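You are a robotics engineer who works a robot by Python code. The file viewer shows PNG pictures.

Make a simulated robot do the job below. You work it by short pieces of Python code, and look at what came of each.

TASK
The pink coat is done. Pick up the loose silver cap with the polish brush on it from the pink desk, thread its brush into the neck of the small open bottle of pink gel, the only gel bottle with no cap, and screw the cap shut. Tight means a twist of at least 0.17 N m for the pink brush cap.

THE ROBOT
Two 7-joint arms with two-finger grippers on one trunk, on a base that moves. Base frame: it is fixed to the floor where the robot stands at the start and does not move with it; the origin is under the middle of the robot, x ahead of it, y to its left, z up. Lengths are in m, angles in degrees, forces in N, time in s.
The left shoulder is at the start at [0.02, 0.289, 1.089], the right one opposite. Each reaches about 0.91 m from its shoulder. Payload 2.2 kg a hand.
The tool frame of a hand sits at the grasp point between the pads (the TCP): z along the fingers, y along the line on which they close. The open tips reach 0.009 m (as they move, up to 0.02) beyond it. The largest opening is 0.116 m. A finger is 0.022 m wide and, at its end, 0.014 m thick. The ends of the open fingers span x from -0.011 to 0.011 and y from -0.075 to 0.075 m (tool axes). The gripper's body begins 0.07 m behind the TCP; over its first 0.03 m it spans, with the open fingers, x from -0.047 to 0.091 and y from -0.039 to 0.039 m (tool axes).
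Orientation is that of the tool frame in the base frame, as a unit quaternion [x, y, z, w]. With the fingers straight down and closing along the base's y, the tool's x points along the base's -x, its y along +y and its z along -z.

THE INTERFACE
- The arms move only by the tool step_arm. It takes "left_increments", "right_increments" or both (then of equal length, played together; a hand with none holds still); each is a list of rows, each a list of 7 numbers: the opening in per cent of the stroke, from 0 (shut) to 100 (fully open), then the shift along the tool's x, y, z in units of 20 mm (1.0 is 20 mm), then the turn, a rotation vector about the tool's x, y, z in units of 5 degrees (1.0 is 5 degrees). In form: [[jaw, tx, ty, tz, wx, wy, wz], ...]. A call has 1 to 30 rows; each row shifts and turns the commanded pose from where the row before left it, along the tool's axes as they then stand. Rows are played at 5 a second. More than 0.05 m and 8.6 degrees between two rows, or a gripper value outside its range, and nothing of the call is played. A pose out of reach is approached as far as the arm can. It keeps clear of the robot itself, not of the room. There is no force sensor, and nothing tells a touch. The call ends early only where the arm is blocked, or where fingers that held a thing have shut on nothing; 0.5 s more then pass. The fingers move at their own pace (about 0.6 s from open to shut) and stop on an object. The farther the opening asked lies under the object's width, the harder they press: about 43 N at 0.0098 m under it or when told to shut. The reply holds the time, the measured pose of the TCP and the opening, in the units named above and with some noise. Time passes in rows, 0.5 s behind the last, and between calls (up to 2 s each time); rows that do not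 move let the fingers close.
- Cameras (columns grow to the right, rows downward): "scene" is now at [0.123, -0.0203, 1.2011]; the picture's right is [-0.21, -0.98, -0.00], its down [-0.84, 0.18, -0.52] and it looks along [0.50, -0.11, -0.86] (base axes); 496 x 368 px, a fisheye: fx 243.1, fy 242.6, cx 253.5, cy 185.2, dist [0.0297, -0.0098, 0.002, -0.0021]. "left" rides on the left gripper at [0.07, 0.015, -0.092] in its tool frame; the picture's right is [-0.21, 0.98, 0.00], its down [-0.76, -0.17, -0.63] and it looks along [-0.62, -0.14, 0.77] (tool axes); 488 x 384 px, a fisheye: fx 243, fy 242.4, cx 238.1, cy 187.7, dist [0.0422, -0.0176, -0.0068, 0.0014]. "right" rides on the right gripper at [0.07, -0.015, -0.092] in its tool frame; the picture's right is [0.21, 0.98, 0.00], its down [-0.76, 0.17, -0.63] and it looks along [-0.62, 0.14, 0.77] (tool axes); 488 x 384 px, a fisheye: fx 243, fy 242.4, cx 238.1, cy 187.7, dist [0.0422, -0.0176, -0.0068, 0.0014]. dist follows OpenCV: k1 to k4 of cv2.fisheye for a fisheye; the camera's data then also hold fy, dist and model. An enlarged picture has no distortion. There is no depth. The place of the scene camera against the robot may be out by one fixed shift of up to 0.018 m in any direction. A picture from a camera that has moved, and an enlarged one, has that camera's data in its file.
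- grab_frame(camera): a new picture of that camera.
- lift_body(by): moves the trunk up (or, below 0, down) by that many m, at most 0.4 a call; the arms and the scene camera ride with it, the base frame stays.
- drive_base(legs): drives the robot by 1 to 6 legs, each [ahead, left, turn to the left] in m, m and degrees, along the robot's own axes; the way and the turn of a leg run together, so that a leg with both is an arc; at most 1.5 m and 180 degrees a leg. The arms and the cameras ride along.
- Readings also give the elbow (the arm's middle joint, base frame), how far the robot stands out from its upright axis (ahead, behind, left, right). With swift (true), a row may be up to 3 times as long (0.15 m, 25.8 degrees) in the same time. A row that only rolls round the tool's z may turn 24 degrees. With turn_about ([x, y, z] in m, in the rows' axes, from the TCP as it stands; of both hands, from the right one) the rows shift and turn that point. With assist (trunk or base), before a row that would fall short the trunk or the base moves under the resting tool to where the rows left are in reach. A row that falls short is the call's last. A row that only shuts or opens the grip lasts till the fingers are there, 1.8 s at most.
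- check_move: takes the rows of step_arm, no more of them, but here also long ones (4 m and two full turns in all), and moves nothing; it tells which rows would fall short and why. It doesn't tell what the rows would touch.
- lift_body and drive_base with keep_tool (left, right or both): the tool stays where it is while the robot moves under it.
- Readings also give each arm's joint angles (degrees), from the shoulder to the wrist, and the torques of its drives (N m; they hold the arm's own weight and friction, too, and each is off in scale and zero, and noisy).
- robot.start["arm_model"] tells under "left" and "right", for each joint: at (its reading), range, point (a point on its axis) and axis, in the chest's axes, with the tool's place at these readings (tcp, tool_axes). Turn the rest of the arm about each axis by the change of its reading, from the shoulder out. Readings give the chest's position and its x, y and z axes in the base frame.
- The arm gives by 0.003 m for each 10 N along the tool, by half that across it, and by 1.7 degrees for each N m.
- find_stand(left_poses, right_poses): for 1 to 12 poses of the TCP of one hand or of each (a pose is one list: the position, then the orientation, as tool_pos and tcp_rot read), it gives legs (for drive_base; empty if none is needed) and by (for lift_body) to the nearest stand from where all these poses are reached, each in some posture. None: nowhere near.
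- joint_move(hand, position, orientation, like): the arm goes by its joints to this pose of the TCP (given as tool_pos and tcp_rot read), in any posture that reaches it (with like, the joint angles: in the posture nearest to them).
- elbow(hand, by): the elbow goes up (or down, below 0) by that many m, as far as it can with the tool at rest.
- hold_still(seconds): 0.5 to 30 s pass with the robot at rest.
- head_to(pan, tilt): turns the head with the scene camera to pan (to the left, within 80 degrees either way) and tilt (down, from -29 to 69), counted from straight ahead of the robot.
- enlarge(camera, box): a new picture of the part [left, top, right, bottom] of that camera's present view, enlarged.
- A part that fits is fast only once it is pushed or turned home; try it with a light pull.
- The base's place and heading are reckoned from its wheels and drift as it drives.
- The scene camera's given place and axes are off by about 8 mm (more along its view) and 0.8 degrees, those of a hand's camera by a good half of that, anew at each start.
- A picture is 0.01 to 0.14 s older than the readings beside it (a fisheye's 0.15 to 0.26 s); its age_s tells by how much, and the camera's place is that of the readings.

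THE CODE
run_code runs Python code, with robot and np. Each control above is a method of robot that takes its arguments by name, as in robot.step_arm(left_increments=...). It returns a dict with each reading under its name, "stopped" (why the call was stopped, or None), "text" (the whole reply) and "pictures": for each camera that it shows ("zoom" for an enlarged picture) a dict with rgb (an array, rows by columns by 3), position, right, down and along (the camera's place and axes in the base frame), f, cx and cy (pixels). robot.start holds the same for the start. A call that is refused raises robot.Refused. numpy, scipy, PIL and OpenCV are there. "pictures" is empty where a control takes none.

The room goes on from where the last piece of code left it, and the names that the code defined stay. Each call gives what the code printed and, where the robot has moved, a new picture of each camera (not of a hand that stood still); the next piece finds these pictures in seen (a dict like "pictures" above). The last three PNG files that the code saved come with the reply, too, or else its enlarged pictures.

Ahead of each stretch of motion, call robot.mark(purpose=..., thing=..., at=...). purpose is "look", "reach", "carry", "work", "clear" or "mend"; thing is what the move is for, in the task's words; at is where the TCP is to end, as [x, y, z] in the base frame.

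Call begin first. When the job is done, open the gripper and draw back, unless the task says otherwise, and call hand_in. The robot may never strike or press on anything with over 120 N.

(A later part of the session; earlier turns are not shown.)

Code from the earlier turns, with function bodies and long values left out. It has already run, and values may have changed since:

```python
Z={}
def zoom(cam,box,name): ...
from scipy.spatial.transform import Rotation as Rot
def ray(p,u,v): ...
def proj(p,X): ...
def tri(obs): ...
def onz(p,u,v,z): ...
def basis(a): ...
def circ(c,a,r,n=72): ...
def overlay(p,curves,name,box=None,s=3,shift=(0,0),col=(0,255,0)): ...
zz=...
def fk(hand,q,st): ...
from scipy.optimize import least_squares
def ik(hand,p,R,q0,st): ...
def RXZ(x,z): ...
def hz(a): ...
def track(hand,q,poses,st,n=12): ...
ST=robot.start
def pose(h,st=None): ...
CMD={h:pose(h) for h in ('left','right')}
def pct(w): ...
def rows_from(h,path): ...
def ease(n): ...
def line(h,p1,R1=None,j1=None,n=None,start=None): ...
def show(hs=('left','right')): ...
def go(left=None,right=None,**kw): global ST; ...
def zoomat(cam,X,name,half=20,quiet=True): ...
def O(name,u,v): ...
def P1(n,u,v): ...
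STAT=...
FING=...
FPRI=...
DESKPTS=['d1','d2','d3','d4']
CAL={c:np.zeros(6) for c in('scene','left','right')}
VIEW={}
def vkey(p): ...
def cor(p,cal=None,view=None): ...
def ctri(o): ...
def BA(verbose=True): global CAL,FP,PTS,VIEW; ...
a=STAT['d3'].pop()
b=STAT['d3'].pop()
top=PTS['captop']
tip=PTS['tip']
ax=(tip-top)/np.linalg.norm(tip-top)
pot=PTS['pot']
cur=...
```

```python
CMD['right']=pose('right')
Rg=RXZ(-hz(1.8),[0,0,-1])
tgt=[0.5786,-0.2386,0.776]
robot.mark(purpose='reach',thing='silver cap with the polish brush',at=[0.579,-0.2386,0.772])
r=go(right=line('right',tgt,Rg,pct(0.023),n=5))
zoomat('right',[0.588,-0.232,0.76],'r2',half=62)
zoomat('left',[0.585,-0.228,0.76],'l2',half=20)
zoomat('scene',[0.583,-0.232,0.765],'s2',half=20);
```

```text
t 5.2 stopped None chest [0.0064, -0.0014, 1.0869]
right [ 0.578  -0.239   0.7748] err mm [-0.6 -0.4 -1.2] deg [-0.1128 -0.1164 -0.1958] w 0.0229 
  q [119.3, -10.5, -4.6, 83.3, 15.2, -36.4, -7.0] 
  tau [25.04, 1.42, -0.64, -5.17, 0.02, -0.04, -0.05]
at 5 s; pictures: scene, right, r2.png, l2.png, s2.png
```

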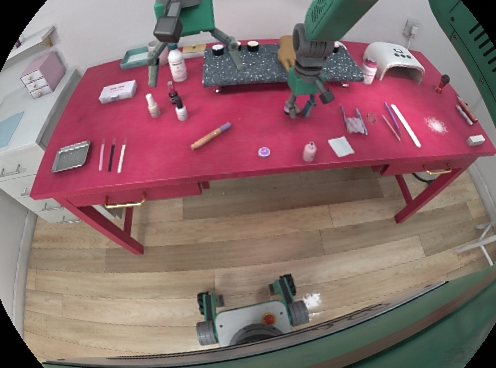

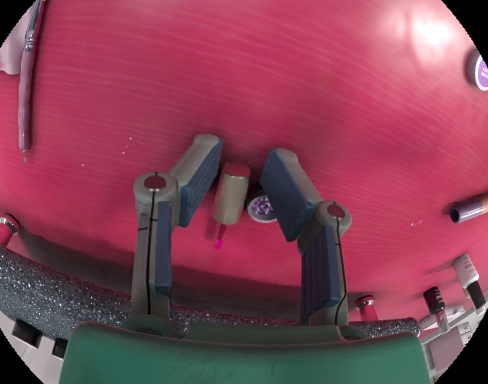

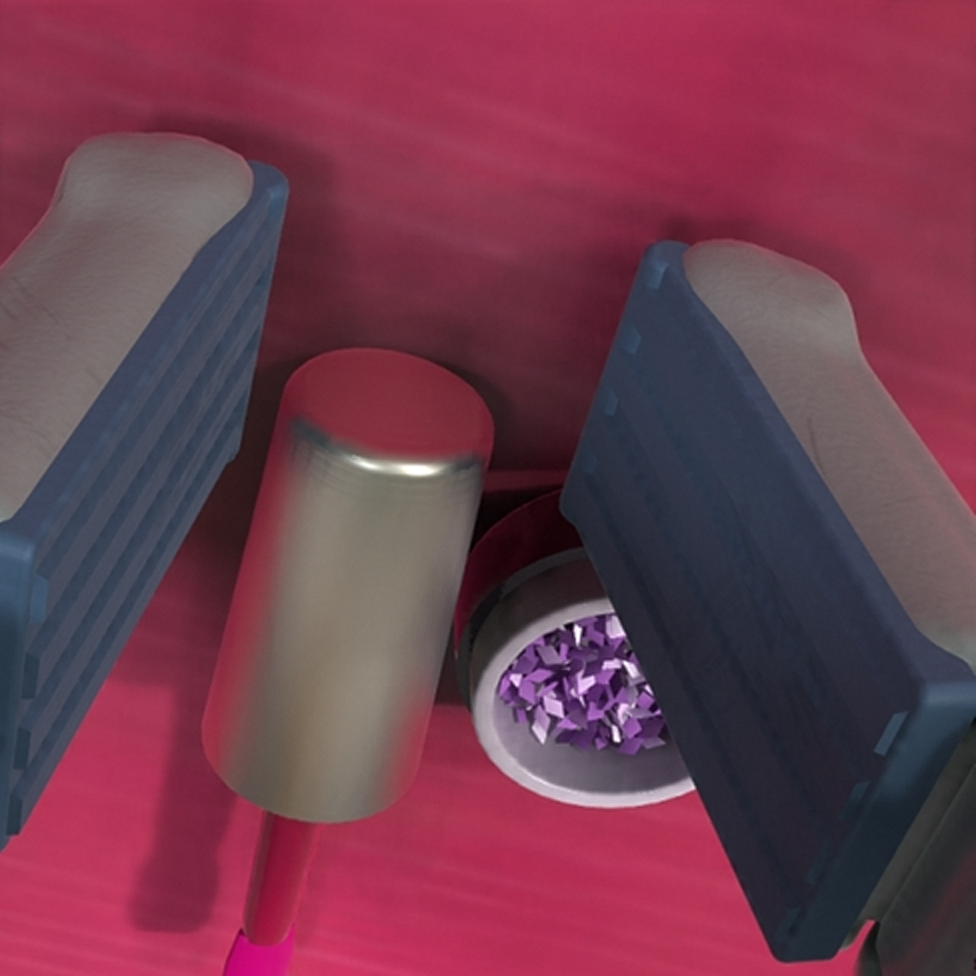

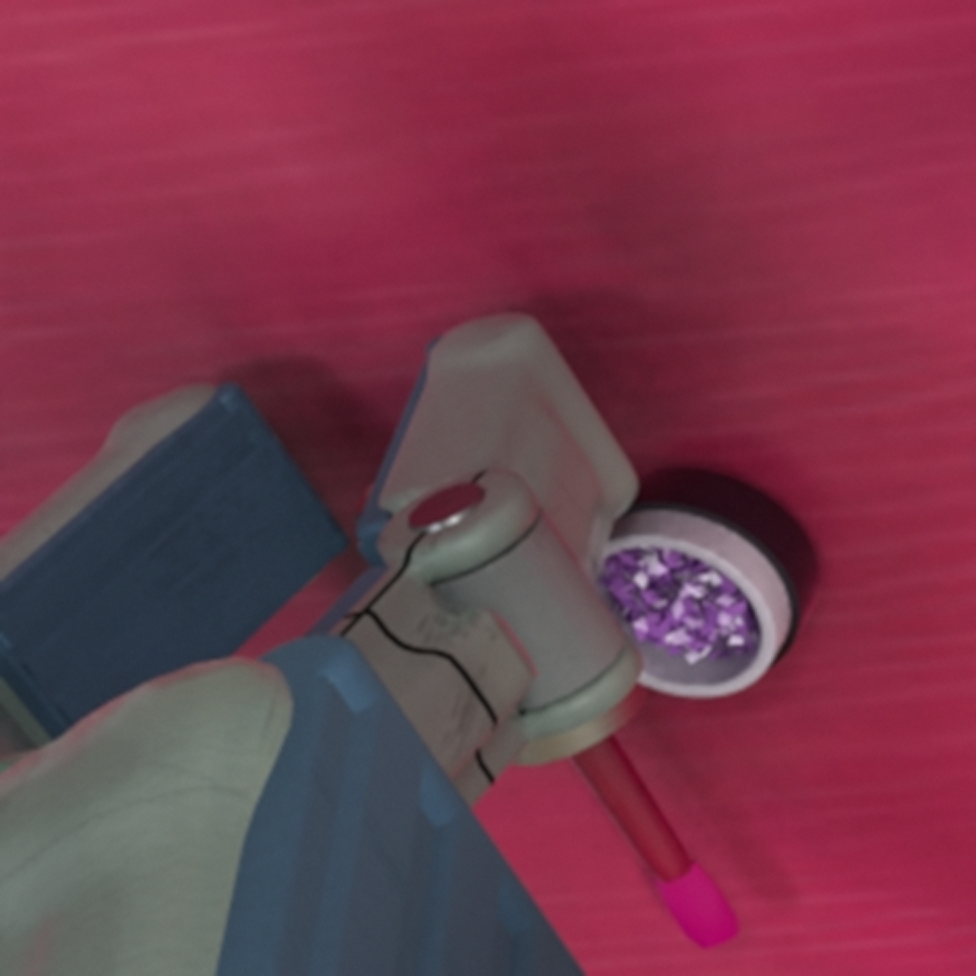

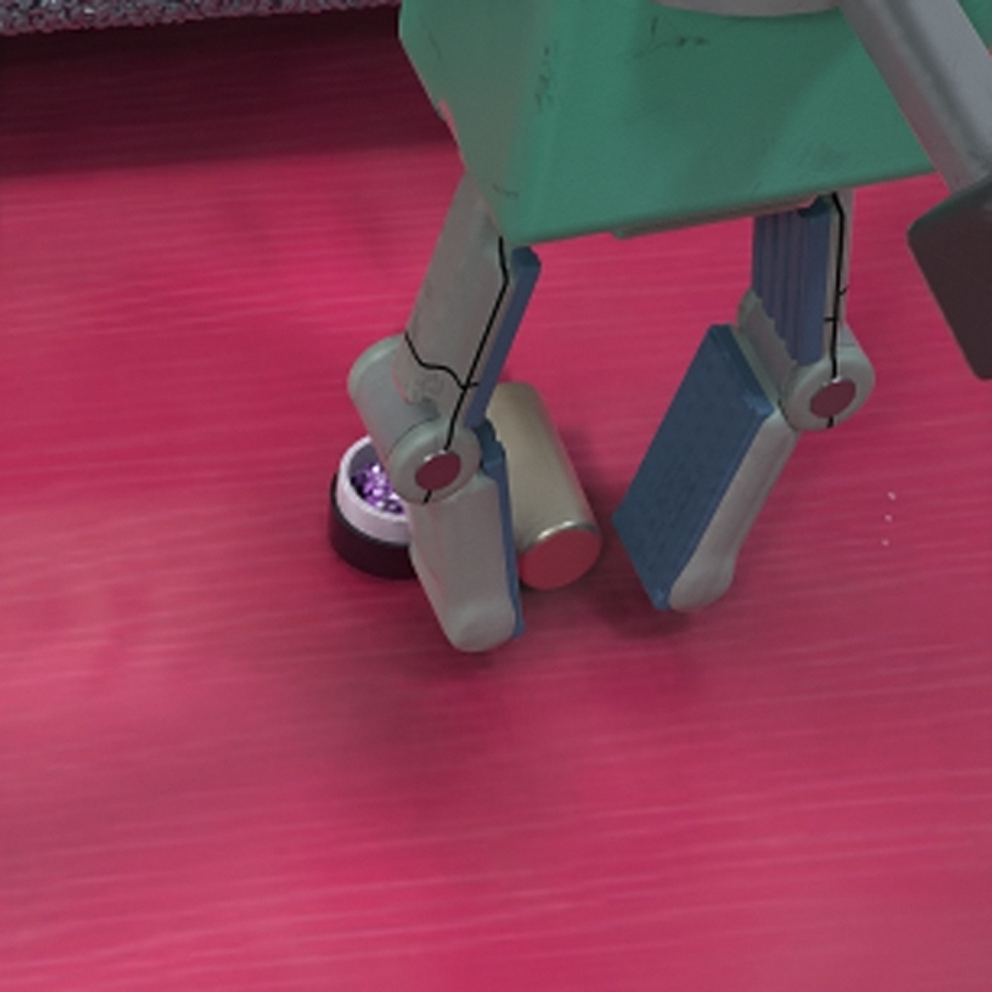

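```python
p,R=pose('right')
def campose(z):
    # TCP pose implied by the (uncorrected) hand camera data of a picture
    h=z['cam'];p0,R0=pose(h,robot.start);c0=robot.start['pictures'][h]
    Rc0=np.array([c0['right'],c0['down'],c0['along']]).T;Rc=np.array([z['right'],z['down'],z['along']]).T
    Rt=Rc@Rc0.T@R0;return z['position']-Rt@R0.T@(c0['position']-p0),Rt
print(p,campose(Z['r2'])[0],campose(Z['r1'])[0])
for n,o in {'Rtipnear':[O('r2',287,180),O('s2',658,608),O('l2',238,388)],'Rtipfar':[O('r2',238,458),O('s2',613,522),O('l2',346,545)],
 'captop':[O('r2',389,404),O('s2',561,559)],'pot':[O('r2',609,702),O('l2',686,615)]}.items():
    X,e=ctri(o);print(n,X,e,'tool',R.T@(X-p))
print(proj(cor(Z['r2']),top)*2+.5,proj(cor(Z['r2']),pot)*2+.5)
```

```text
[ 0.578  -0.239   0.7748] [ 0.5786 -0.2399  0.7756] [ 0.5728 -0.2327  0.8111]
Rtipnear [ 0.5689 -0.2521  0.757 ] [0.7, 0.9, 0.2] tool [ 0.0095 -0.0128  0.0178]
Rtipfar [ 0.5903 -0.2513  0.7575] [0.4, 0.9, 0.5] tool [-0.0119 -0.0126  0.0174]
captop [ 0.5875 -0.2413  0.7527] [0.9, 0.9] tool [-0.0094 -0.0025  0.0221]
pot [ 0.6073 -0.2188  0.7572] [0.1, 0.1] tool [-0.0298  0.0194  0.0177]
[441.524  424.0317] [673.1403 733.4992]
at 5 s; pictures: none, as the robot has not moved
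```

```python
for i in range(5):
    g=robot.grab_frame(camera='right')['pictures']['right'];print(g['position'],g['along'],g['right'])
for n in ('r1','r1b','r1c','r1d','r2'): print(n,Z[n]['position'],Z[n]['along'],Z[n]['right'],Z[n]['f'],Z[n]['cx'],Z[n]['cy'])
for n in ('r2','s2','l2'):
    q=cor(Z[n])
    print(n,{k:np.round(proj(q,PTS[k])*2+.5) for k in('captop','pot','tip','d1','d3')})
    print('   tips',[np.round(proj(q,p+R@np.array([sx*0.0107,sy*0.012,0.0187]))*2+.5) for sx,sy in((1,-1),(-1,-1),(1,1),(-1,1))])
```

```text
[ 0.5086 -0.2575  0.8669] [ 0.6174  0.1512 -0.772 ] [-0.2424  0.9701 -0.0039]
[ 0.5086 -0.2575  0.8669] [ 0.6174  0.1512 -0.772 ] [-0.2424  0.9701 -0.0039]
[ 0.5086 -0.2575  0.8669] [ 0.6174  0.1512 -0.772 ] [-0.2424  0.9701 -0.0039]
[ 0.5086 -0.2575  0.8669] [ 0.6174  0.1512 -0.772 ] [-0.2424  0.9701 -0.0039]
[ 0.5086 -0.2575  0.8669] [ 0.6174  0.1512 -0.772 ] [-0.2424  0.9701 -0.0039]
r1 [ 0.5031 -0.2497  0.9028] [ 0.6141  0.1462 -0.7756] [-0.2345  0.9721 -0.0025] 898.8 252.5 355.5
r1b [ 0.5031 -0.2497  0.9028] [ 0.6141  0.1462 -0.7756] [-0.2345  0.9721 -0.0025] 395.4 244.1 245.5
r1c [ 0.5031 -0.2497  0.9028] [ 0.6141  0.1462 -0.7756] [-0.2345  0.9721 -0.0025] 310.9 -179.0 666.6
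r1d [ 0.5031 -0.2497  0.9028] [ 0.6141  0.1462 -0.7756] [-0.2345  0.9721 -0.0025] 492.0 599.0 493.2
r2 [ 0.5086 -0.2575  0.8669] [ 0.6174  0.1512 -0.772 ] [-0.2424  0.9701 -0.0039] 909.3 199.4 271.3
r2 {'captop': array([442., 424.]), 'pot': array([673., 733.]), 'tip': array([ 278., 1038.]), 'd1': array([-435.,  165.]), 'd3': array([-508.,  285.])}
   tips [array([309., 170.]), array([255., 438.]), array([673., 239.]), array([583., 493.])]
s2 {'captop': array([559., 560.]), 'pot': array([406., 475.]), 'tip': array([434., 286.]), 'd1': array([886., 542.]), 'd3': array([893., 495.])}
   tips [array([659., 620.]), array([616., 534.]), array([526., 646.]), array([485., 559.])]
l2 {'captop': array([423., 480.]), 'pot': array([670., 615.]), 'tip': array([719., 942.]), 'd1': array([-40., 523.]), 'd3': array([-25., 605.])}
   tips [array([244., 373.]), array([354., 529.]), array([439., 329.]), array([544., 488.])]
at 5 s; pictures: none, as the robot has not moved
```

```python
def padcurves(h,w,st=None,zt=0.0187):
    p,R=pose(h,st);out=[]
    for sy in(1,-1):
        c=np.array([[0.0107,w/2+0.0005,zt],[-0.0107,w/2+0.0005,zt],[-0.0107,w/2+0.0096,zt-0.0393],[0.0107,w/2+0.0096,zt-0.0393],[0.0107,w/2+0.0005,zt]])*[1,sy,1]
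        out.append(p+c@R.T)
    return out
c2=cur+padcurves('right',0.0229)
overlay(cor(Z['r2']),c2,'o1',s=2);overlay(cor(Z['s2']),c2,'o2',s=2);overlay(cor(Z['l2']),c2,'o3',s=2);
```

```text
at 5 s; pictures: o1.png, o2.png, o3.png
```

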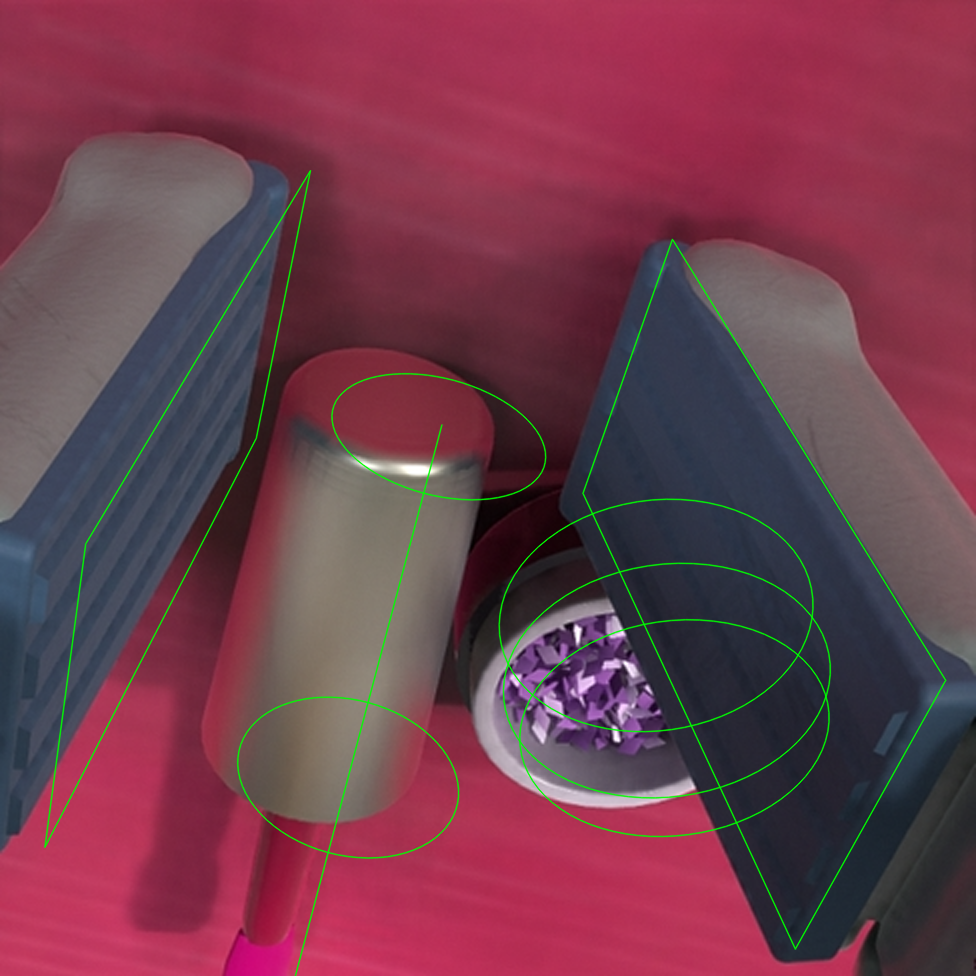

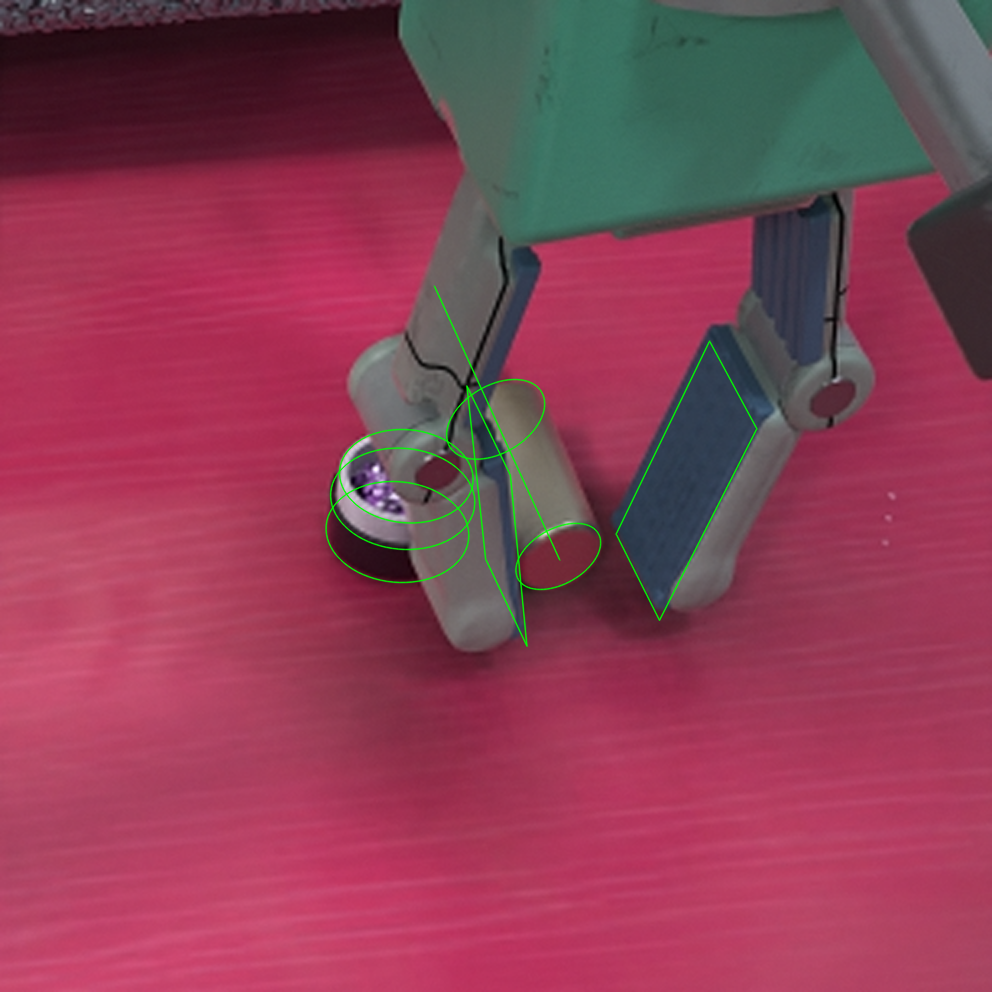

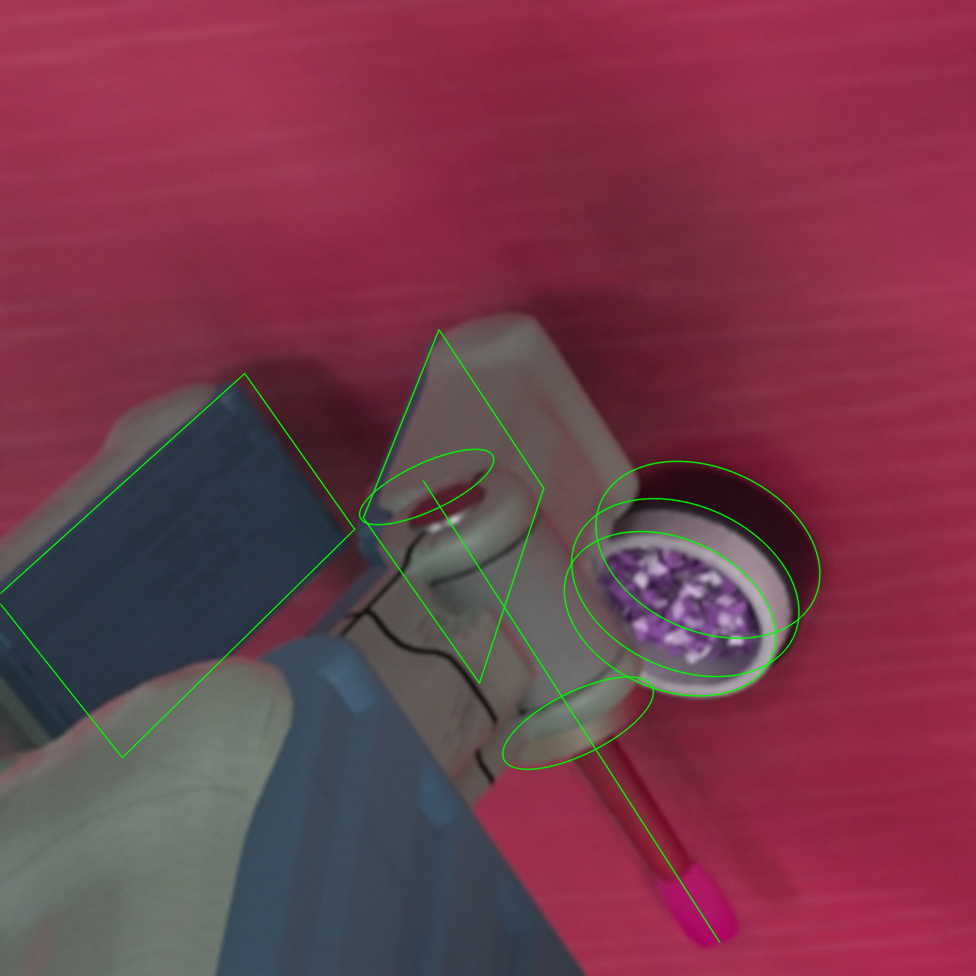

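```python
MOUNT={}
for h,s in(('left',1),('right',-1)):
    p0,R0=pose(h,robot.start);c0=robot.start['pictures'][h]
    Rm=R0.T@np.array([c0['right'],c0['down'],c0['along']]).T
    MOUNT[h]=(np.array([0.07,0.015*s,-0.092]),Rot.from_matrix(Rm).as_matrix())
def campose(z):
    t,Rm=MOUNT[z['cam']];Rt=Rot.from_matrix(np.array([z['right'],z['down'],z['along']]).T@Rm.T).as_matrix();return z['position']-Rt@t,Rt
_hp={}
def hp0(h,st):
    k=(h,st['time'])
    if k not in _hp:
        p,R=pose(h,st);zs=[z for z in Z.values() if vkey(z)==k]
        if not zs: return p,R
        p2,R2=campose(zs[0]);_hp[k]=((p+p2)/2,Rot.from_matrix([R,R2]).mean().as_matrix())
    return _hp[k]
def hp(h,st=None,view=None):
    st=st or ST;view=VIEW if view is None else view
    p,R=hp0(h,st);d=view.get((h,st['time']),np.zeros(6))
    return p+d[:3],Rot.from_rotvec(d[3:]).as_matrix()@R
def cor(p,cal=None,view=None):
    cal=cal or CAL;view=VIEW if view is None else view;c=p['cam'];d=cal[c]
    if c=='scene':
        d=d+view.get(vkey(p),np.zeros(6));R=np.array([p['right'],p['down'],p['along']]).T;pos=p['position']
    else:
        t,Rt=hp(c,p['st'],view);pos=t+Rt@MOUNT[c][0];R=Rt@MOUNT[c][1]
    q=dict(p);q['position']=pos+R@d[:3];q['right'],q['down'],q['along']=(R@Rot.from_rotvec(d[3:]).as_matrix()).T;return q
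def BA(quiet=False):
    global CAL,VIEW,PTS,FP
    cams=list(CAL);views=sorted({vkey(o[0]) for v in STAT.values() for o in v}|{vkey(f[4][0]) for f in FING}|{(f[0],f[4][0]['st']['time']) for f in FING})
    sn=list(STAT);fn=list(FPRI)
    x0=np.r_[np.concatenate([CAL[c] for c in cams]),np.zeros(6*len(views)),np.concatenate([PTS[n] if n in PTS else ctri(STAT[n])[0] for n in sn]),np.concatenate([FPRI[n][0] for n in fn])]
    def un(x):
        i=18+6*len(views);j=i+3*len(sn)
        return dict(zip(cams,x[:18].reshape(3,6))),dict(zip(views,x[18:i].reshape(-1,6))),dict(zip(sn,x[i:j].reshape(-1,3))),dict(zip(fn,x[j:].reshape(-1,3)))
    def res(x,pr=False):
        cal,view,pts,fp=un(x);r=[];cache={}
        def e(o,X,s,lab):
            if id(o[0]) not in cache: cache[id(o[0])]=cor(o[0],cal,view)
            q=cache[id(o[0])];dist=(X-q['position'])@q['along']
            d=(proj(q,X)-o[1:])/q['f']*dist
            if pr and np.linalg.norm(d)>0.0006: print(lab,vkey(q),d*1000)
            r.extend(d/s)
        for n in sn:
            for o in STAT[n]: e(o,pts[n],0.0002,n)
        for h,n,sx,sy,o in FING:
            p,R=hp(h,o[0]['st'],view);e(o,p+R@(fp[n]*[sx,sy,1]),0.0002 if 'pin' in n else 0.0004,(n,sx,sy))
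        for n in fn: r.extend((fp[n]-FPRI[n][0])/FPRI[n][1])
        zs=np.array([pts[n][2] for n in DESKPTS]);r.extend((zs-zs.mean())/0.0002)
        for c in cams: r.extend(cal[c]/(np.r_[[0.01]*3,[0.012]*3] if c=='scene' else np.r_[[0.004]*3,[0.007]*3]))
        for v in views: r.extend(view[v]/(np.r_[[0.0003]*3,[0.0007]*3] if v[0]=='scene' else np.r_[[0.0007]*3,[0.002]*3]))
        return np.array(r)
    s=least_squares(res,x0,x_scale=0.001,max_nfev=8);CAL,VIEW,PTS,FP=un(s.x)
    sd=un(np.sqrt(np.diag(np.linalg.inv(s.jac.T@s.jac))))
    res(s.x,True);print('cost',s.cost,len(s.fun)-len(s.x))
    for c in cams: print(c,CAL[c][:3]*1000,np.degrees(CAL[c][3:]),'sd',sd[0][c][:3]*1000)
    if quiet: return
    for v in views: print(v,VIEW[v][:3]*1000,np.degrees(VIEW[v][3:]))
    for n in sn: print(n,PTS[n],sd[2][n]*1000)
    for n in fn: print(n,FP[n],sd[3][n]*1000)
STAT['captop']+=[O('r2',389,408),O('s2',560,559)];STAT['pot']+=[O('r2',616,701)];STAT['tip']+=[O('l2',721,942)]
STAT['d1']+=[O('s2',885,542)];STAT['d3']+=[O('s2',892,495)]
FING+=[('right','tip23',1,-1,O('r2',287,180)),('right','tip23',1,-1,O('s2',658,608)),('right','tip23',1,-1,O('l2',238,388)),
('right','tip23',-1,-1,O('r2',238,456)),('right','tip23',-1,-1,O('s2',613,522)),('right','tip23',-1,-1,O('l2',346,545)),
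('right','tip23',1,1,O('r2',650,246)),('right','tip23',-1,1,O('r2',560,508)),('right','tip23',1,1,O('s2',523,634)),
('right','pin23',1,-1,O('s2',833,399)),('right','pin23',1,1,O('s2',438,469))]
FPRI['tip23']=([0.0105,0.0118,0.0185],[0.0006,0.0005,0.001]);FPRI['pin23']=([0.0122,0.034,-0.0226],[0.0005,0.02,0.001])
BA()
p,R=hp('right');print(p);print('captop tool',R.T@(PTS['captop']-p),'pot',R.T@(PTS['pot']-p),'tip',R.T@(PTS['tip']-p))
zoomat('right',p+[0,0,0.004],'r2b',half=125);zoomat('left',pose('left')[0],'l2b',half=185);zoomat('scene',pose('left')[0]+[0,0,0.01],'s2b',half=56);
```

```text
('top', 1, -1) ('scene', 3.9) [-0.642   0.4401]
cost 51.83231917521023 116
scene [ -8.2162 -13.0876  -5.7897] [-0.959   0.0705  0.2317] sd [1.9214 1.8435 2.6848]
left [ 0.8574 -1.3393  0.9146] [-0.1545 -0.1073 -0.4819] sd [1.7787 1.7982 1.6088]
right [-2.2113 -1.8768  8.4469] [-0.0981 -0.2905  0.3259] sd [0.2682 0.5059 0.7584]
('left', 0.0) [ 0.2608 -0.2681 -0.2057] [-0.0086 -0.0167 -0.0012]
('left', 3.9) [-0.0943  0.2037  0.0752] [-0.0325  0.0216  0.048 ]
('left', 5.2) [-0.1746  0.093   0.0831] [ 0.006  -0.0124 -0.0227]
('right', 0.0) [-0.0882 -0.15   -0.0975] [-0.079   0.0096  0.0146]
('right', 3.9) [ 0.6199 -1.1214 -1.5628] [-0.0177  0.0028  0.0134]
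('right', 5.2) [-0.572   1.2119  1.6502] [ 0.0973 -0.031  -0.0444]
('scene', 0.0) [ 0.0291 -0.0168  0.0494] [-0.0149 -0.0063 -0.0111]
('scene', 3.9) [-0.0097  0.0074 -0.0141] [0.0081 0.0019 0.0166]
('scene', 5.2) [-0.0268 -0.0024 -0.0405] [ 0.0035  0.0046 -0.0047]
neck [ 0.4414 -0.2155  0.8006] [0.5751 0.5535 0.852 ]
pot [ 0.6039 -0.2175  0.7613] [0.6059 0.5395 0.8613]
captop [ 0.5849 -0.2401  0.7551] [0.5784 0.5158 0.8436]
tip [ 0.6529 -0.238   0.7584] [0.6968 0.5782 0.9213]
lid [ 0.4748 -0.1156  0.7563] [0.7057 0.7493 0.915 ]
d1 [ 0.5826 -0.3007  0.7487] [0.5991 0.5384 0.8542]
d2 [ 0.5883 -0.3036  0.7488] [0.6522 0.5783 0.888 ]
d3 [ 0.5934 -0.3061  0.7488] [0.6628 0.5825 0.8882]
d4 [ 0.608  -0.3352  0.7488] [0.7252 0.668  0.8937]
ball [ 0.6117 -0.3851  0.7533] [1.1136 1.1433 1.3429]
tip [0.0108 0.0145 0.0191] [0.1991 0.1773 0.6232]
top [ 0.0104  0.0235 -0.0203] [0.2235 0.2273 0.652 ]
pin [ 0.012   0.035  -0.0221] [0.3631 0.1988 0.7003]
tip23 [0.0108 0.0119 0.0182] [0.1562 0.1572 0.6091]
pin23 [ 0.0122  0.0335 -0.0229] [0.3577 0.2077 0.6334]
[ 0.5777 -0.2387  0.7766]
captop tool [-0.0071 -0.0015  0.0216] pot [-0.0268  0.0206  0.0154] tip [-0.0751 -0.0013  0.0185]
at 5 s; pictures: r2b.png, l2b.png, s2b.png
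```

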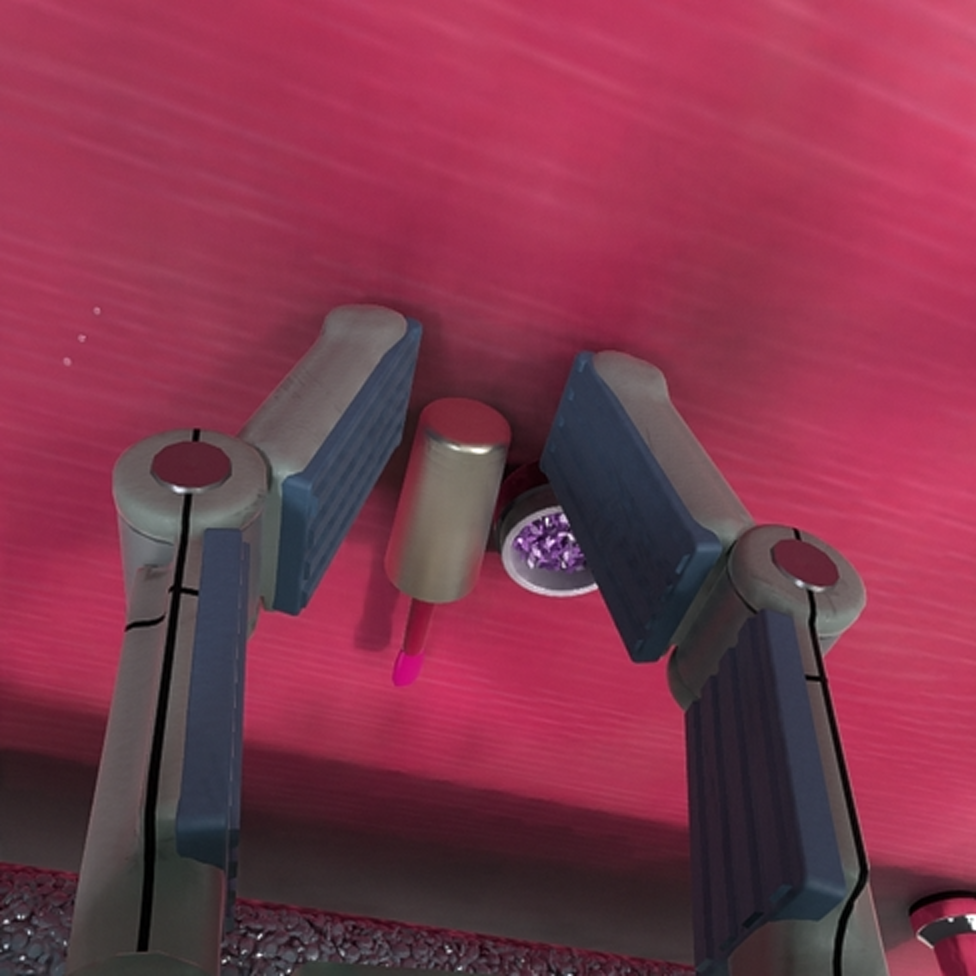

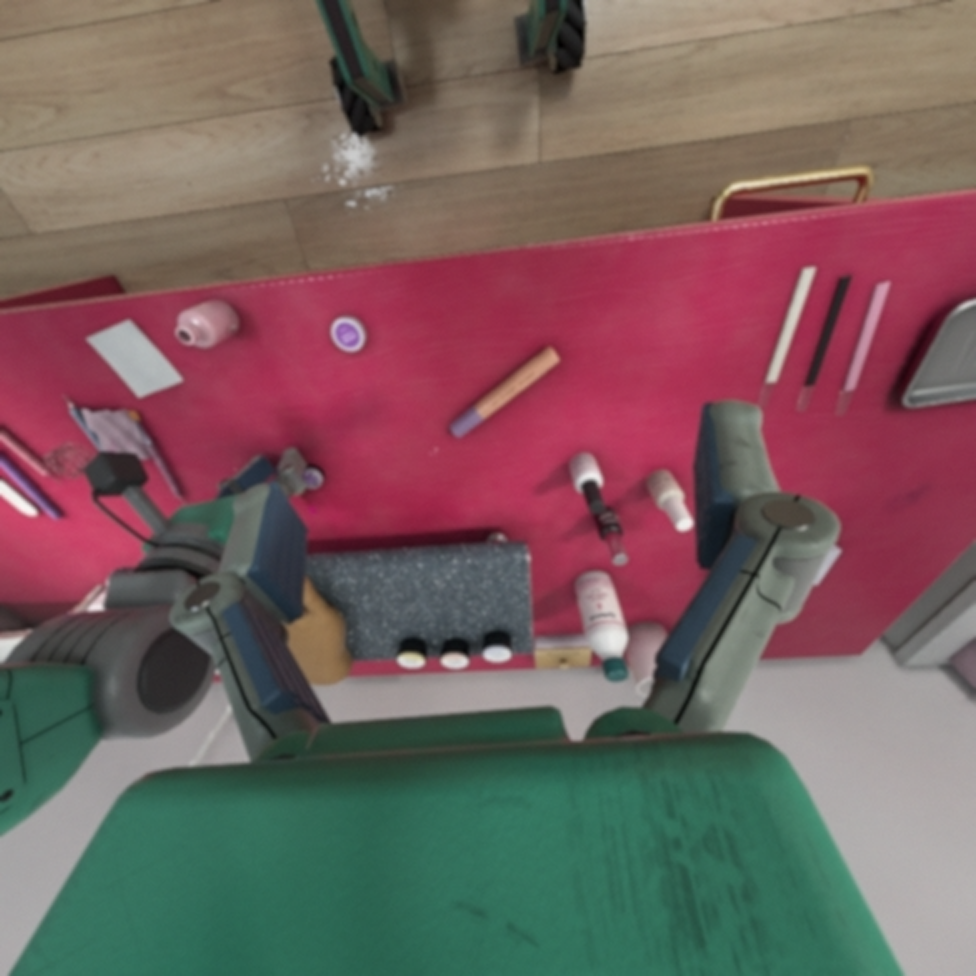

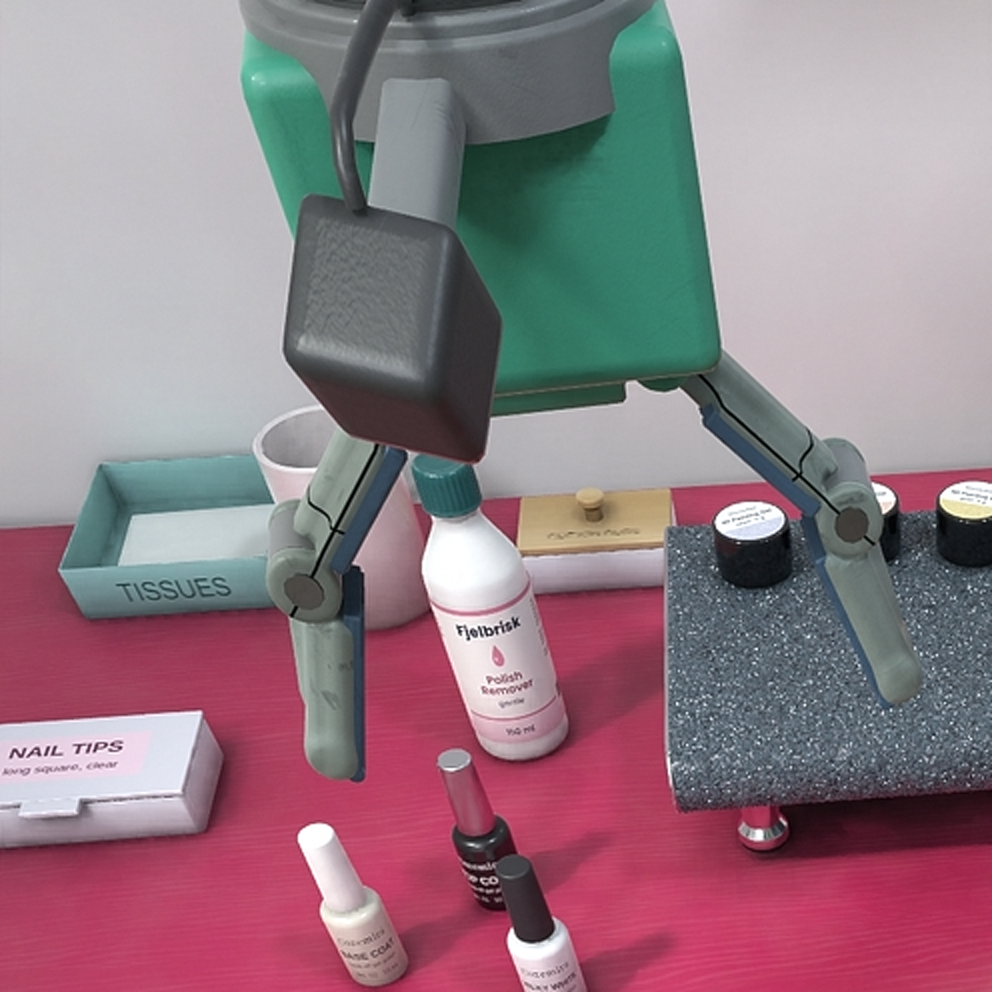

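```python
STAT['d1']+=[O('r2b',97,311)];STAT['d2']+=[O('r2b',82,338),O('s2',889,518)];STAT['d3']+=[O('r2b',67,362)];STAT['tip']+=[O('r2b',403,684)]
FING+=[('right','pin23',1,-1,O('r2b',191,466)),('right','pin23',1,1,O('r2b',806,563)),
('left','pin114',1,1,O('l2b',786,514)),('left','pin114',1,-1,O('l2b',202,595)),('left','pin114',1,1,O('s2b',303,592)),('left','pin114',1,-1,O('s2b',851,523)),('left','pin114',1,1,P1('s_f1',200,245)),
('right','pin114',1,-1,P1('r_f1',156,302.5)),
('left','tip114',1,1,O('l2b',704,405)),('left','tip114',1,-1,O('l2b',280,487)),('left','tip114',1,1,O('s2b',364,779)),('left','tip114',1,-1,O('s2b',886,706)),('right','tip114',1,-1,P1('r_f1',322,104))]
FPRI['tip114']=([0.0107,0.0577,0.008],[0.0004,0.0005,0.001]);FPRI['pin114']=([0.0122,0.069,-0.034],[0.0004,0.02,0.02])
BA()
p,R=hp('right');print(p);print('captop tool',R.T@(PTS['captop']-p),'pot',R.T@(PTS['pot']-p),'tip',R.T@(PTS['tip']-p),'desk',R.T@(PTS['d1']-p))
```

```text
captop ('scene', 3.9) [ 0.4123 -0.501 ]
('tip', -1, 1) ('right', 3.9) [ 0.0289 -0.6406]
('top', 1, -1) ('scene', 3.9) [-0.5801  0.3443]
('top', 1, 1) ('right', 3.9) [-0.5696 -0.1935]
('tip23', -1, -1) ('right', 5.2) [-0.2786 -0.5598]
('tip114', 1, 1) ('left', 5.2) [-0.8863  0.2236]
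('tip114', 1, -1) ('left', 5.2) [-0.7386 -1.1567]
('tip114', 1, 1) ('scene', 5.2) [ 0.401  -0.4854]
('tip114', 1, -1) ('scene', 5.2) [-1.8842 -0.2935]
('tip114', 1, -1) ('right', 0.0) [0.4645 0.4853]
cost 150.62237475051055 152
scene [-10.4798 -16.5471  -0.9984] [-1.0762  0.264   0.4799] sd [0.9255 1.2533 1.1805]
left [ 2.3233 -0.8794  4.0384] [-0.1019 -0.3793 -0.5067] sd [0.3055 0.4668 0.5551]
right [-2.1172 -1.3076  8.9638] [ 0.0866 -0.3526  0.445 ] sd [0.2303 0.4273 0.4943]
('left', 0.0) [ 0.1824 -0.2522 -0.5295] [-0.0861 -0.0126 -0.037 ]
('left', 3.9) [ 0.1313 -0.4854 -0.159 ] [ 0.0101  0.0246 -0.0128]
('left', 5.2) [-1.2503 -0.677   0.0794] [ 0.0013 -0.0388  0.1063]
('right', 0.0) [0.6542 0.7663 0.2852] [ 0.0566  0.0433 -0.0081]
('right', 3.9) [ 0.793  -0.7879 -1.8073] [ 0.0306 -0.0343 -0.0836]
('right', 5.2) [-0.5871  1.4003  2.0861] [ 0.0019 -0.0118 -0.0807]
('scene', 0.0) [0.0668 0.0006 0.0102] [-0.0125 -0.0166 -0.0094]
('scene', 3.9) [-0.0095  0.0851 -0.1009] [0.0075 0.0028 0.0077]
('scene', 5.2) [-0.0667 -0.1006  0.0898] [0.0014 0.0147 0.0034]
neck [ 0.4425 -0.2145  0.8011] [0.4676 0.4547 0.7054]
pot [ 0.604  -0.2173  0.7616] [0.5548 0.4604 0.7685]
captop [ 0.5849 -0.2398  0.7554] [0.5526 0.4647 0.758 ]
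tip [ 0.6525 -0.238   0.7586] [0.6118 0.5025 0.831 ]
lid [ 0.476  -0.1156  0.757 ] [0.5773 0.4145 0.7578]
d1 [ 0.5825 -0.3001  0.7489] [0.5826 0.5075 0.782 ]
d2 [ 0.588  -0.3028  0.7491] [0.6237 0.5387 0.815 ]
d3 [ 0.5931 -0.3054  0.7491] [0.6357 0.5459 0.8175]
d4 [ 0.6074 -0.3343  0.749 ] [0.6897 0.619  0.8234]
ball [ 0.6111 -0.3841  0.7533] [1.0754 1.0774 1.2744]
tip [0.0107 0.0144 0.0187] [0.1873 0.1647 0.5467]
top [ 0.0102  0.0233 -0.0205] [0.2191 0.2003 0.5622]
pin [ 0.0117  0.0348 -0.0222] [0.3216 0.15   0.5925]
tip23 [0.0107 0.0118 0.0181] [0.152  0.1508 0.5405]
pin23 [ 0.0119  0.0333 -0.0225] [0.2709 0.1446 0.5475]
tip114 [0.0111 0.063  0.0079] [0.2987 0.2674 0.5953]
pin114 [ 0.0126  0.0592 -0.0368] [0.2993 0.2495 0.5775]
[ 0.5777 -0.2386  0.777 ]
captop tool [-0.0072 -0.0014  0.0216] pot [-0.0268  0.0206  0.0155] tip [-0.0747 -0.0014  0.0186] desk [-0.0031 -0.0616  0.0283]
at 5 s; pictures: none, as the robot has not moved
```

```python
FPRI['tip114']=([0.0107,0.063,0.008],[0.0004,0.005,0.001])
d=R@np.array([-0.0026,-0.0013,0.0072])
r=go(right=line('right',CMD['right'][0]+d,n=3))
zoomat('left',[0.585,-0.228,0.76],'l3',half=20)
zoomat('scene',[0.583,-0.232,0.765],'s3',half=20);
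zoomat('right',[0.588,-0.255,0.76],'r3',half=90);
```

```text
t 6.4 stopped None chest [0.0039, 0.0004, 1.0881]
right [ 0.5812 -0.242   0.77  ] err mm [-0.056  -2.1484  1.1881] deg [-0.     -0.     -0.1958] w 0.0211 
  q [118.1, -10.1, -4.8, 82.0, 15.1, -36.8, -7.1] 
  tau [21.39, 1.64, -0.87, -5.21, -0.06, 0.38, -0.08]
at 7 s; pictures: scene, right, l3.png, s3.png, r3.png
```

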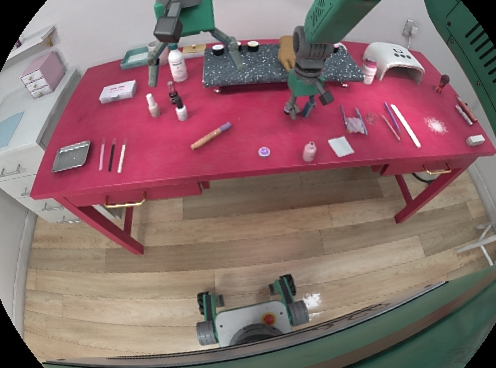

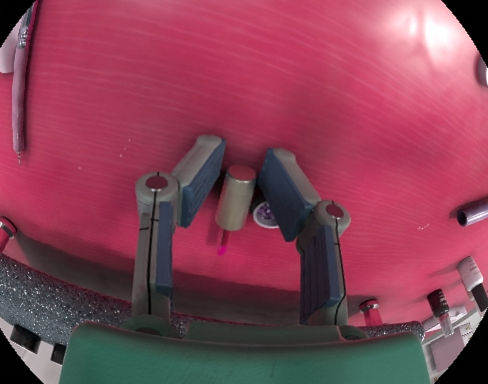

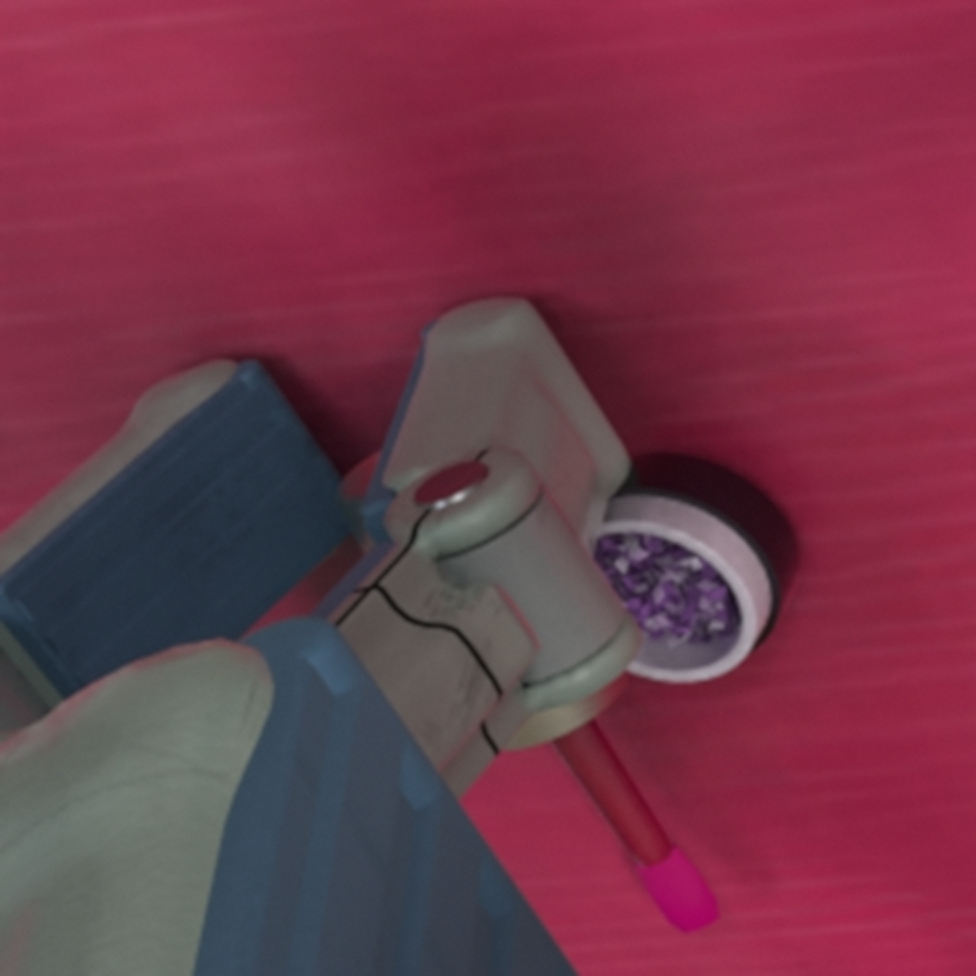

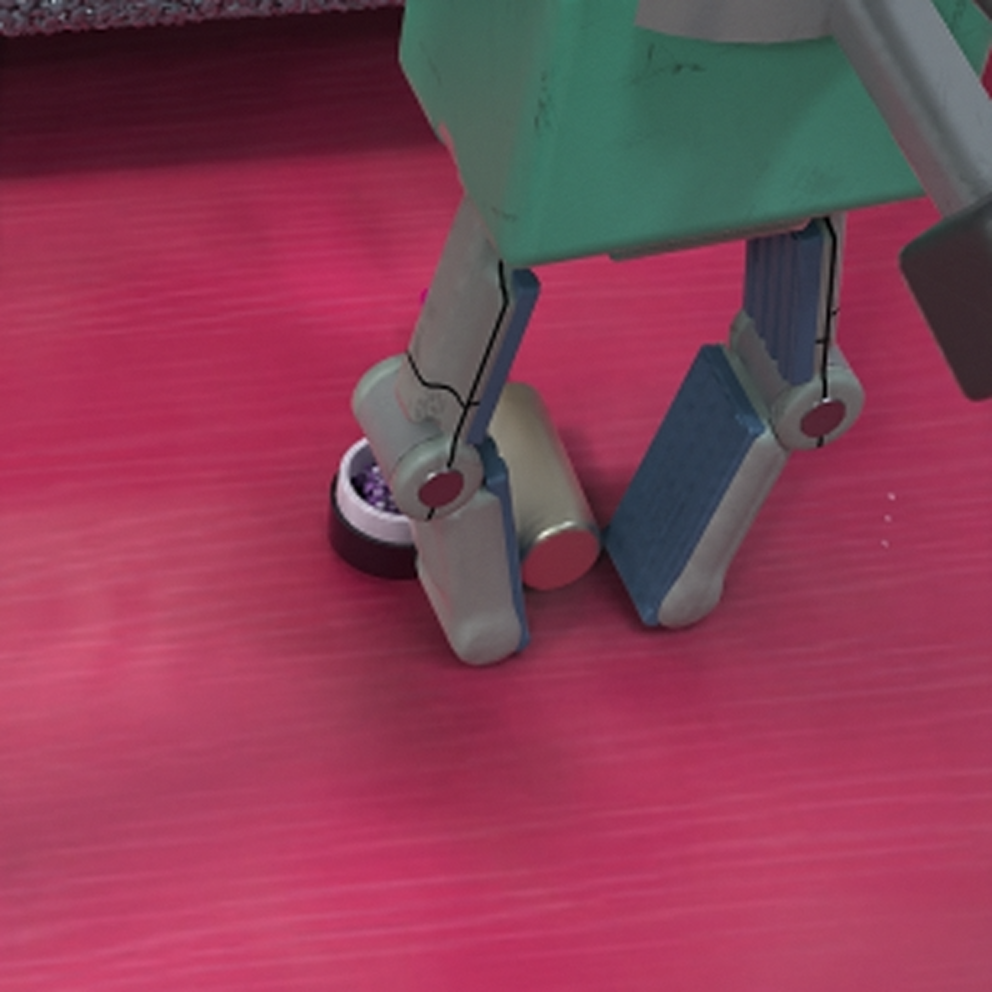

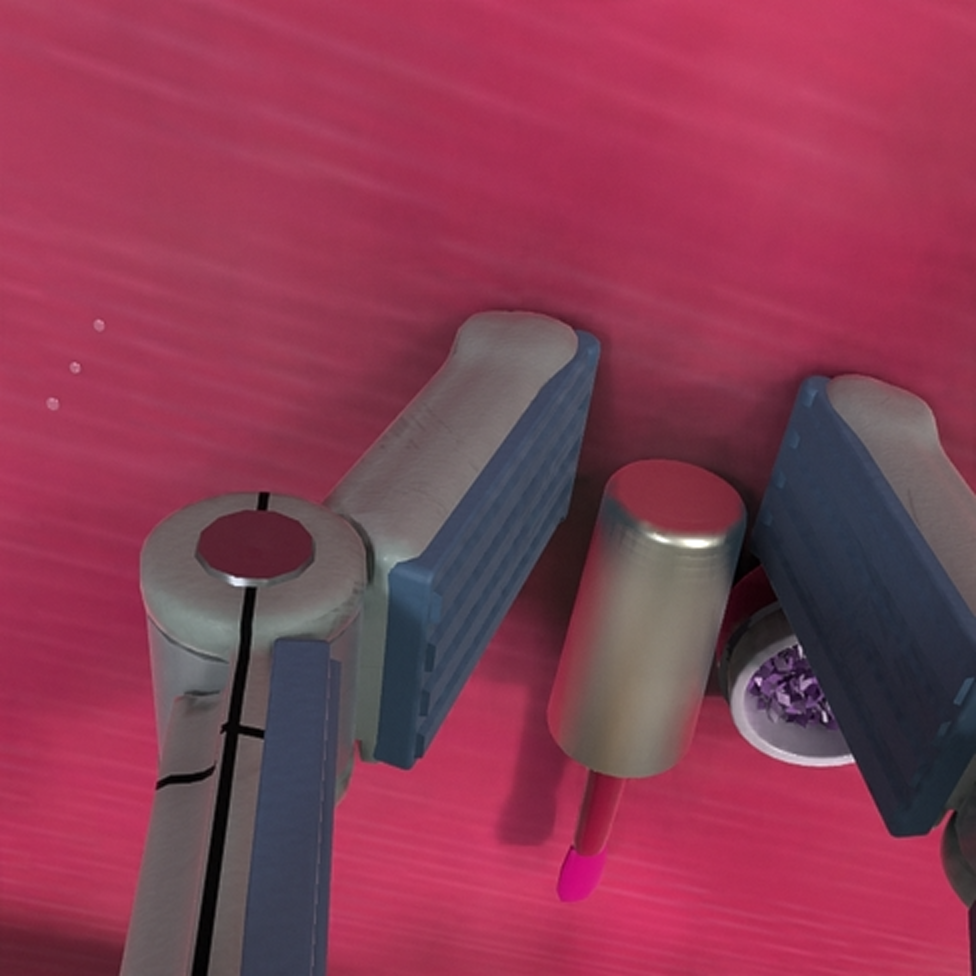

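```python
STAT['d1']+=[O('r3',99,325),O('s3',885,543)];STAT['d2']+=[O('r3',75,367)];STAT['d3']+=[O('r3',53,404),O('s3',892,496)];STAT['tip']+=[O('r3',573,898),O('l3',701,926)]
STAT['captop']+=[O('r3',677,500),O('s3',560,559)]
FING+=[('right','pin21',1,-1,O('r3',255,544)),('right','pin21',1,-1,O('s3',823,417)),('right','pin21',1,1,O('s3',441,488)),
('right','tip21',1,-1,O('r3',599,345)),('right','tip21',1,-1,O('s3',647,624)),('right','tip21',1,-1,O('l3',256,364)),('right','tip21',-1,-1,O('s3',603,538)),('right','tip21',-1,-1,O('r3',567,515)),
('right','tip21',1,1,O('r3',805,380)),('right','tip21',-1,1,O('r3',751,546)),('right','tip21',1,1,O('s3',529,647))]
FPRI['tip21']=([0.0107,0.0111,0.018],[0.0004,0.0005,0.0007]);FPRI['pin21']=([0.0122,0.033,-0.0226],[0.0004,0.02,0.0007])
BA()
p,R=hp('right');print(p);print('captop tool',R.T@(PTS['captop']-p),'pot',R.T@(PTS['pot']-p),'tip',R.T@(PTS['tip']-p),'desk',R.T@(PTS['d1']-p))
```

```text
captop ('scene', 3.9) [ 0.4586 -0.5198]
('top', 1, -1) ('scene', 3.9) [-0.6631  0.4103]
('tip114', 1, -1) ('left', 5.2) [-0.9211 -0.9602]
('tip114', 1, -1) ('scene', 5.2) [-0.7831  0.0347]
cost 80.42005710978634 192
scene [ -9.1538 -13.9619  -4.8114] [-0.9412  0.1501  0.4254] sd [0.8957 1.2043 1.1236]
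left [ 2.4884 -0.9023  2.5404] [-0.1053 -0.391  -0.5124] sd [0.2884 0.4028 0.4844]
right [-2.0607 -1.4615  7.7518] [-0.0247 -0.3755  0.3493] sd [0.2163 0.3522 0.4033]
('left', 0.0) [ 0.064  -0.0134 -0.0643] [-0.0884 -0.027  -0.026 ]
('left', 3.9) [-0.1874 -0.1502  0.1696] [-0.0265  0.0092  0.0339]
('left', 5.2) [-0.3531 -0.1394  0.0949] [-0.0539  0.0029  0.0152]
('left', 6.4) [ 0.2564  0.3517 -0.0149] [ 0.0445 -0.0378  0.0501]
('right', 0.0) [ 0.1165  0.0609 -0.0636] [-0.0284  0.0104 -0.0023]
('right', 3.9) [ 0.8531 -1.4146 -1.8664] [ 0.0951 -0.0182 -0.0688]
('right', 5.2) [-0.476   0.7645  1.8854] [ 0.0519  0.0094 -0.0403]
('right', 6.4) [-0.3289  0.5064 -0.1958] [-0.0332  0.007   0.0346]
('scene', 0.0) [ 0.0662 -0.042   0.0837] [-0.0183 -0.0116 -0.0099]
('scene', 3.9) [-0.0521  0.0291 -0.057 ] [0.0055 0.0047 0.0149]
('scene', 5.2) [-0.016  -0.0017 -0.021 ] [ 0.0043  0.0077 -0.0007]
('scene', 6.4) [-0.0064  0.002  -0.0101] [ 0.0054 -0.0003 -0.0028]
neck [ 0.4417 -0.2154  0.801 ] [0.4106 0.4048 0.5851]
pot [ 0.6039 -0.2179  0.7618] [0.4649 0.3911 0.614 ]
captop [ 0.5849 -0.2405  0.7556] [0.4569 0.3904 0.5972]
tip [ 0.6526 -0.2385  0.7589] [0.5082 0.4251 0.6661]
lid [ 0.4751 -0.1157  0.757 ] [0.5026 0.3703 0.6262]
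d1 [ 0.5824 -0.301   0.7492] [0.4876 0.4342 0.627 ]
d2 [ 0.5879 -0.3038  0.7493] [0.5309 0.4648 0.6675]
d3 [ 0.593  -0.3064  0.7493] [0.5431 0.471  0.6688]
d4 [ 0.6075 -0.3355  0.7493] [0.6013 0.5459 0.6773]
ball [ 0.6111 -0.3854  0.7537] [1.0298 1.0317 1.1841]
tip [0.0108 0.0145 0.0186] [0.1858 0.1632 0.4322]
top [ 0.0104  0.0236 -0.0208] [0.2192 0.197  0.4383]
pin [ 0.0122  0.035  -0.0228] [0.3119 0.1485 0.4796]
tip23 [0.0108 0.0119 0.018 ] [0.1519 0.1492 0.4227]
pin23 [ 0.0122  0.0335 -0.023 ] [0.2634 0.1432 0.4399]
tip114 [0.0103 0.0651 0.0093] [0.3031 0.3064 0.5291]
pin114 [ 0.0126  0.0602 -0.037 ] [0.2948 0.2531 0.47  ]
tip21 [0.0108 0.0107 0.0179] [0.1623 0.1492 0.4017]
pin21 [ 0.0122  0.033  -0.0227] [0.2781 0.1421 0.4247]
[ 0.5812 -0.2412  0.7697]
captop tool [-0.0037  0.0006  0.0141] pot [-0.0233  0.0227  0.008 ] tip [-0.0714  0.0007  0.0108] desk [ 0.0006 -0.0598  0.0206]
at 7 s; pictures: none, as the robot has not moved
```

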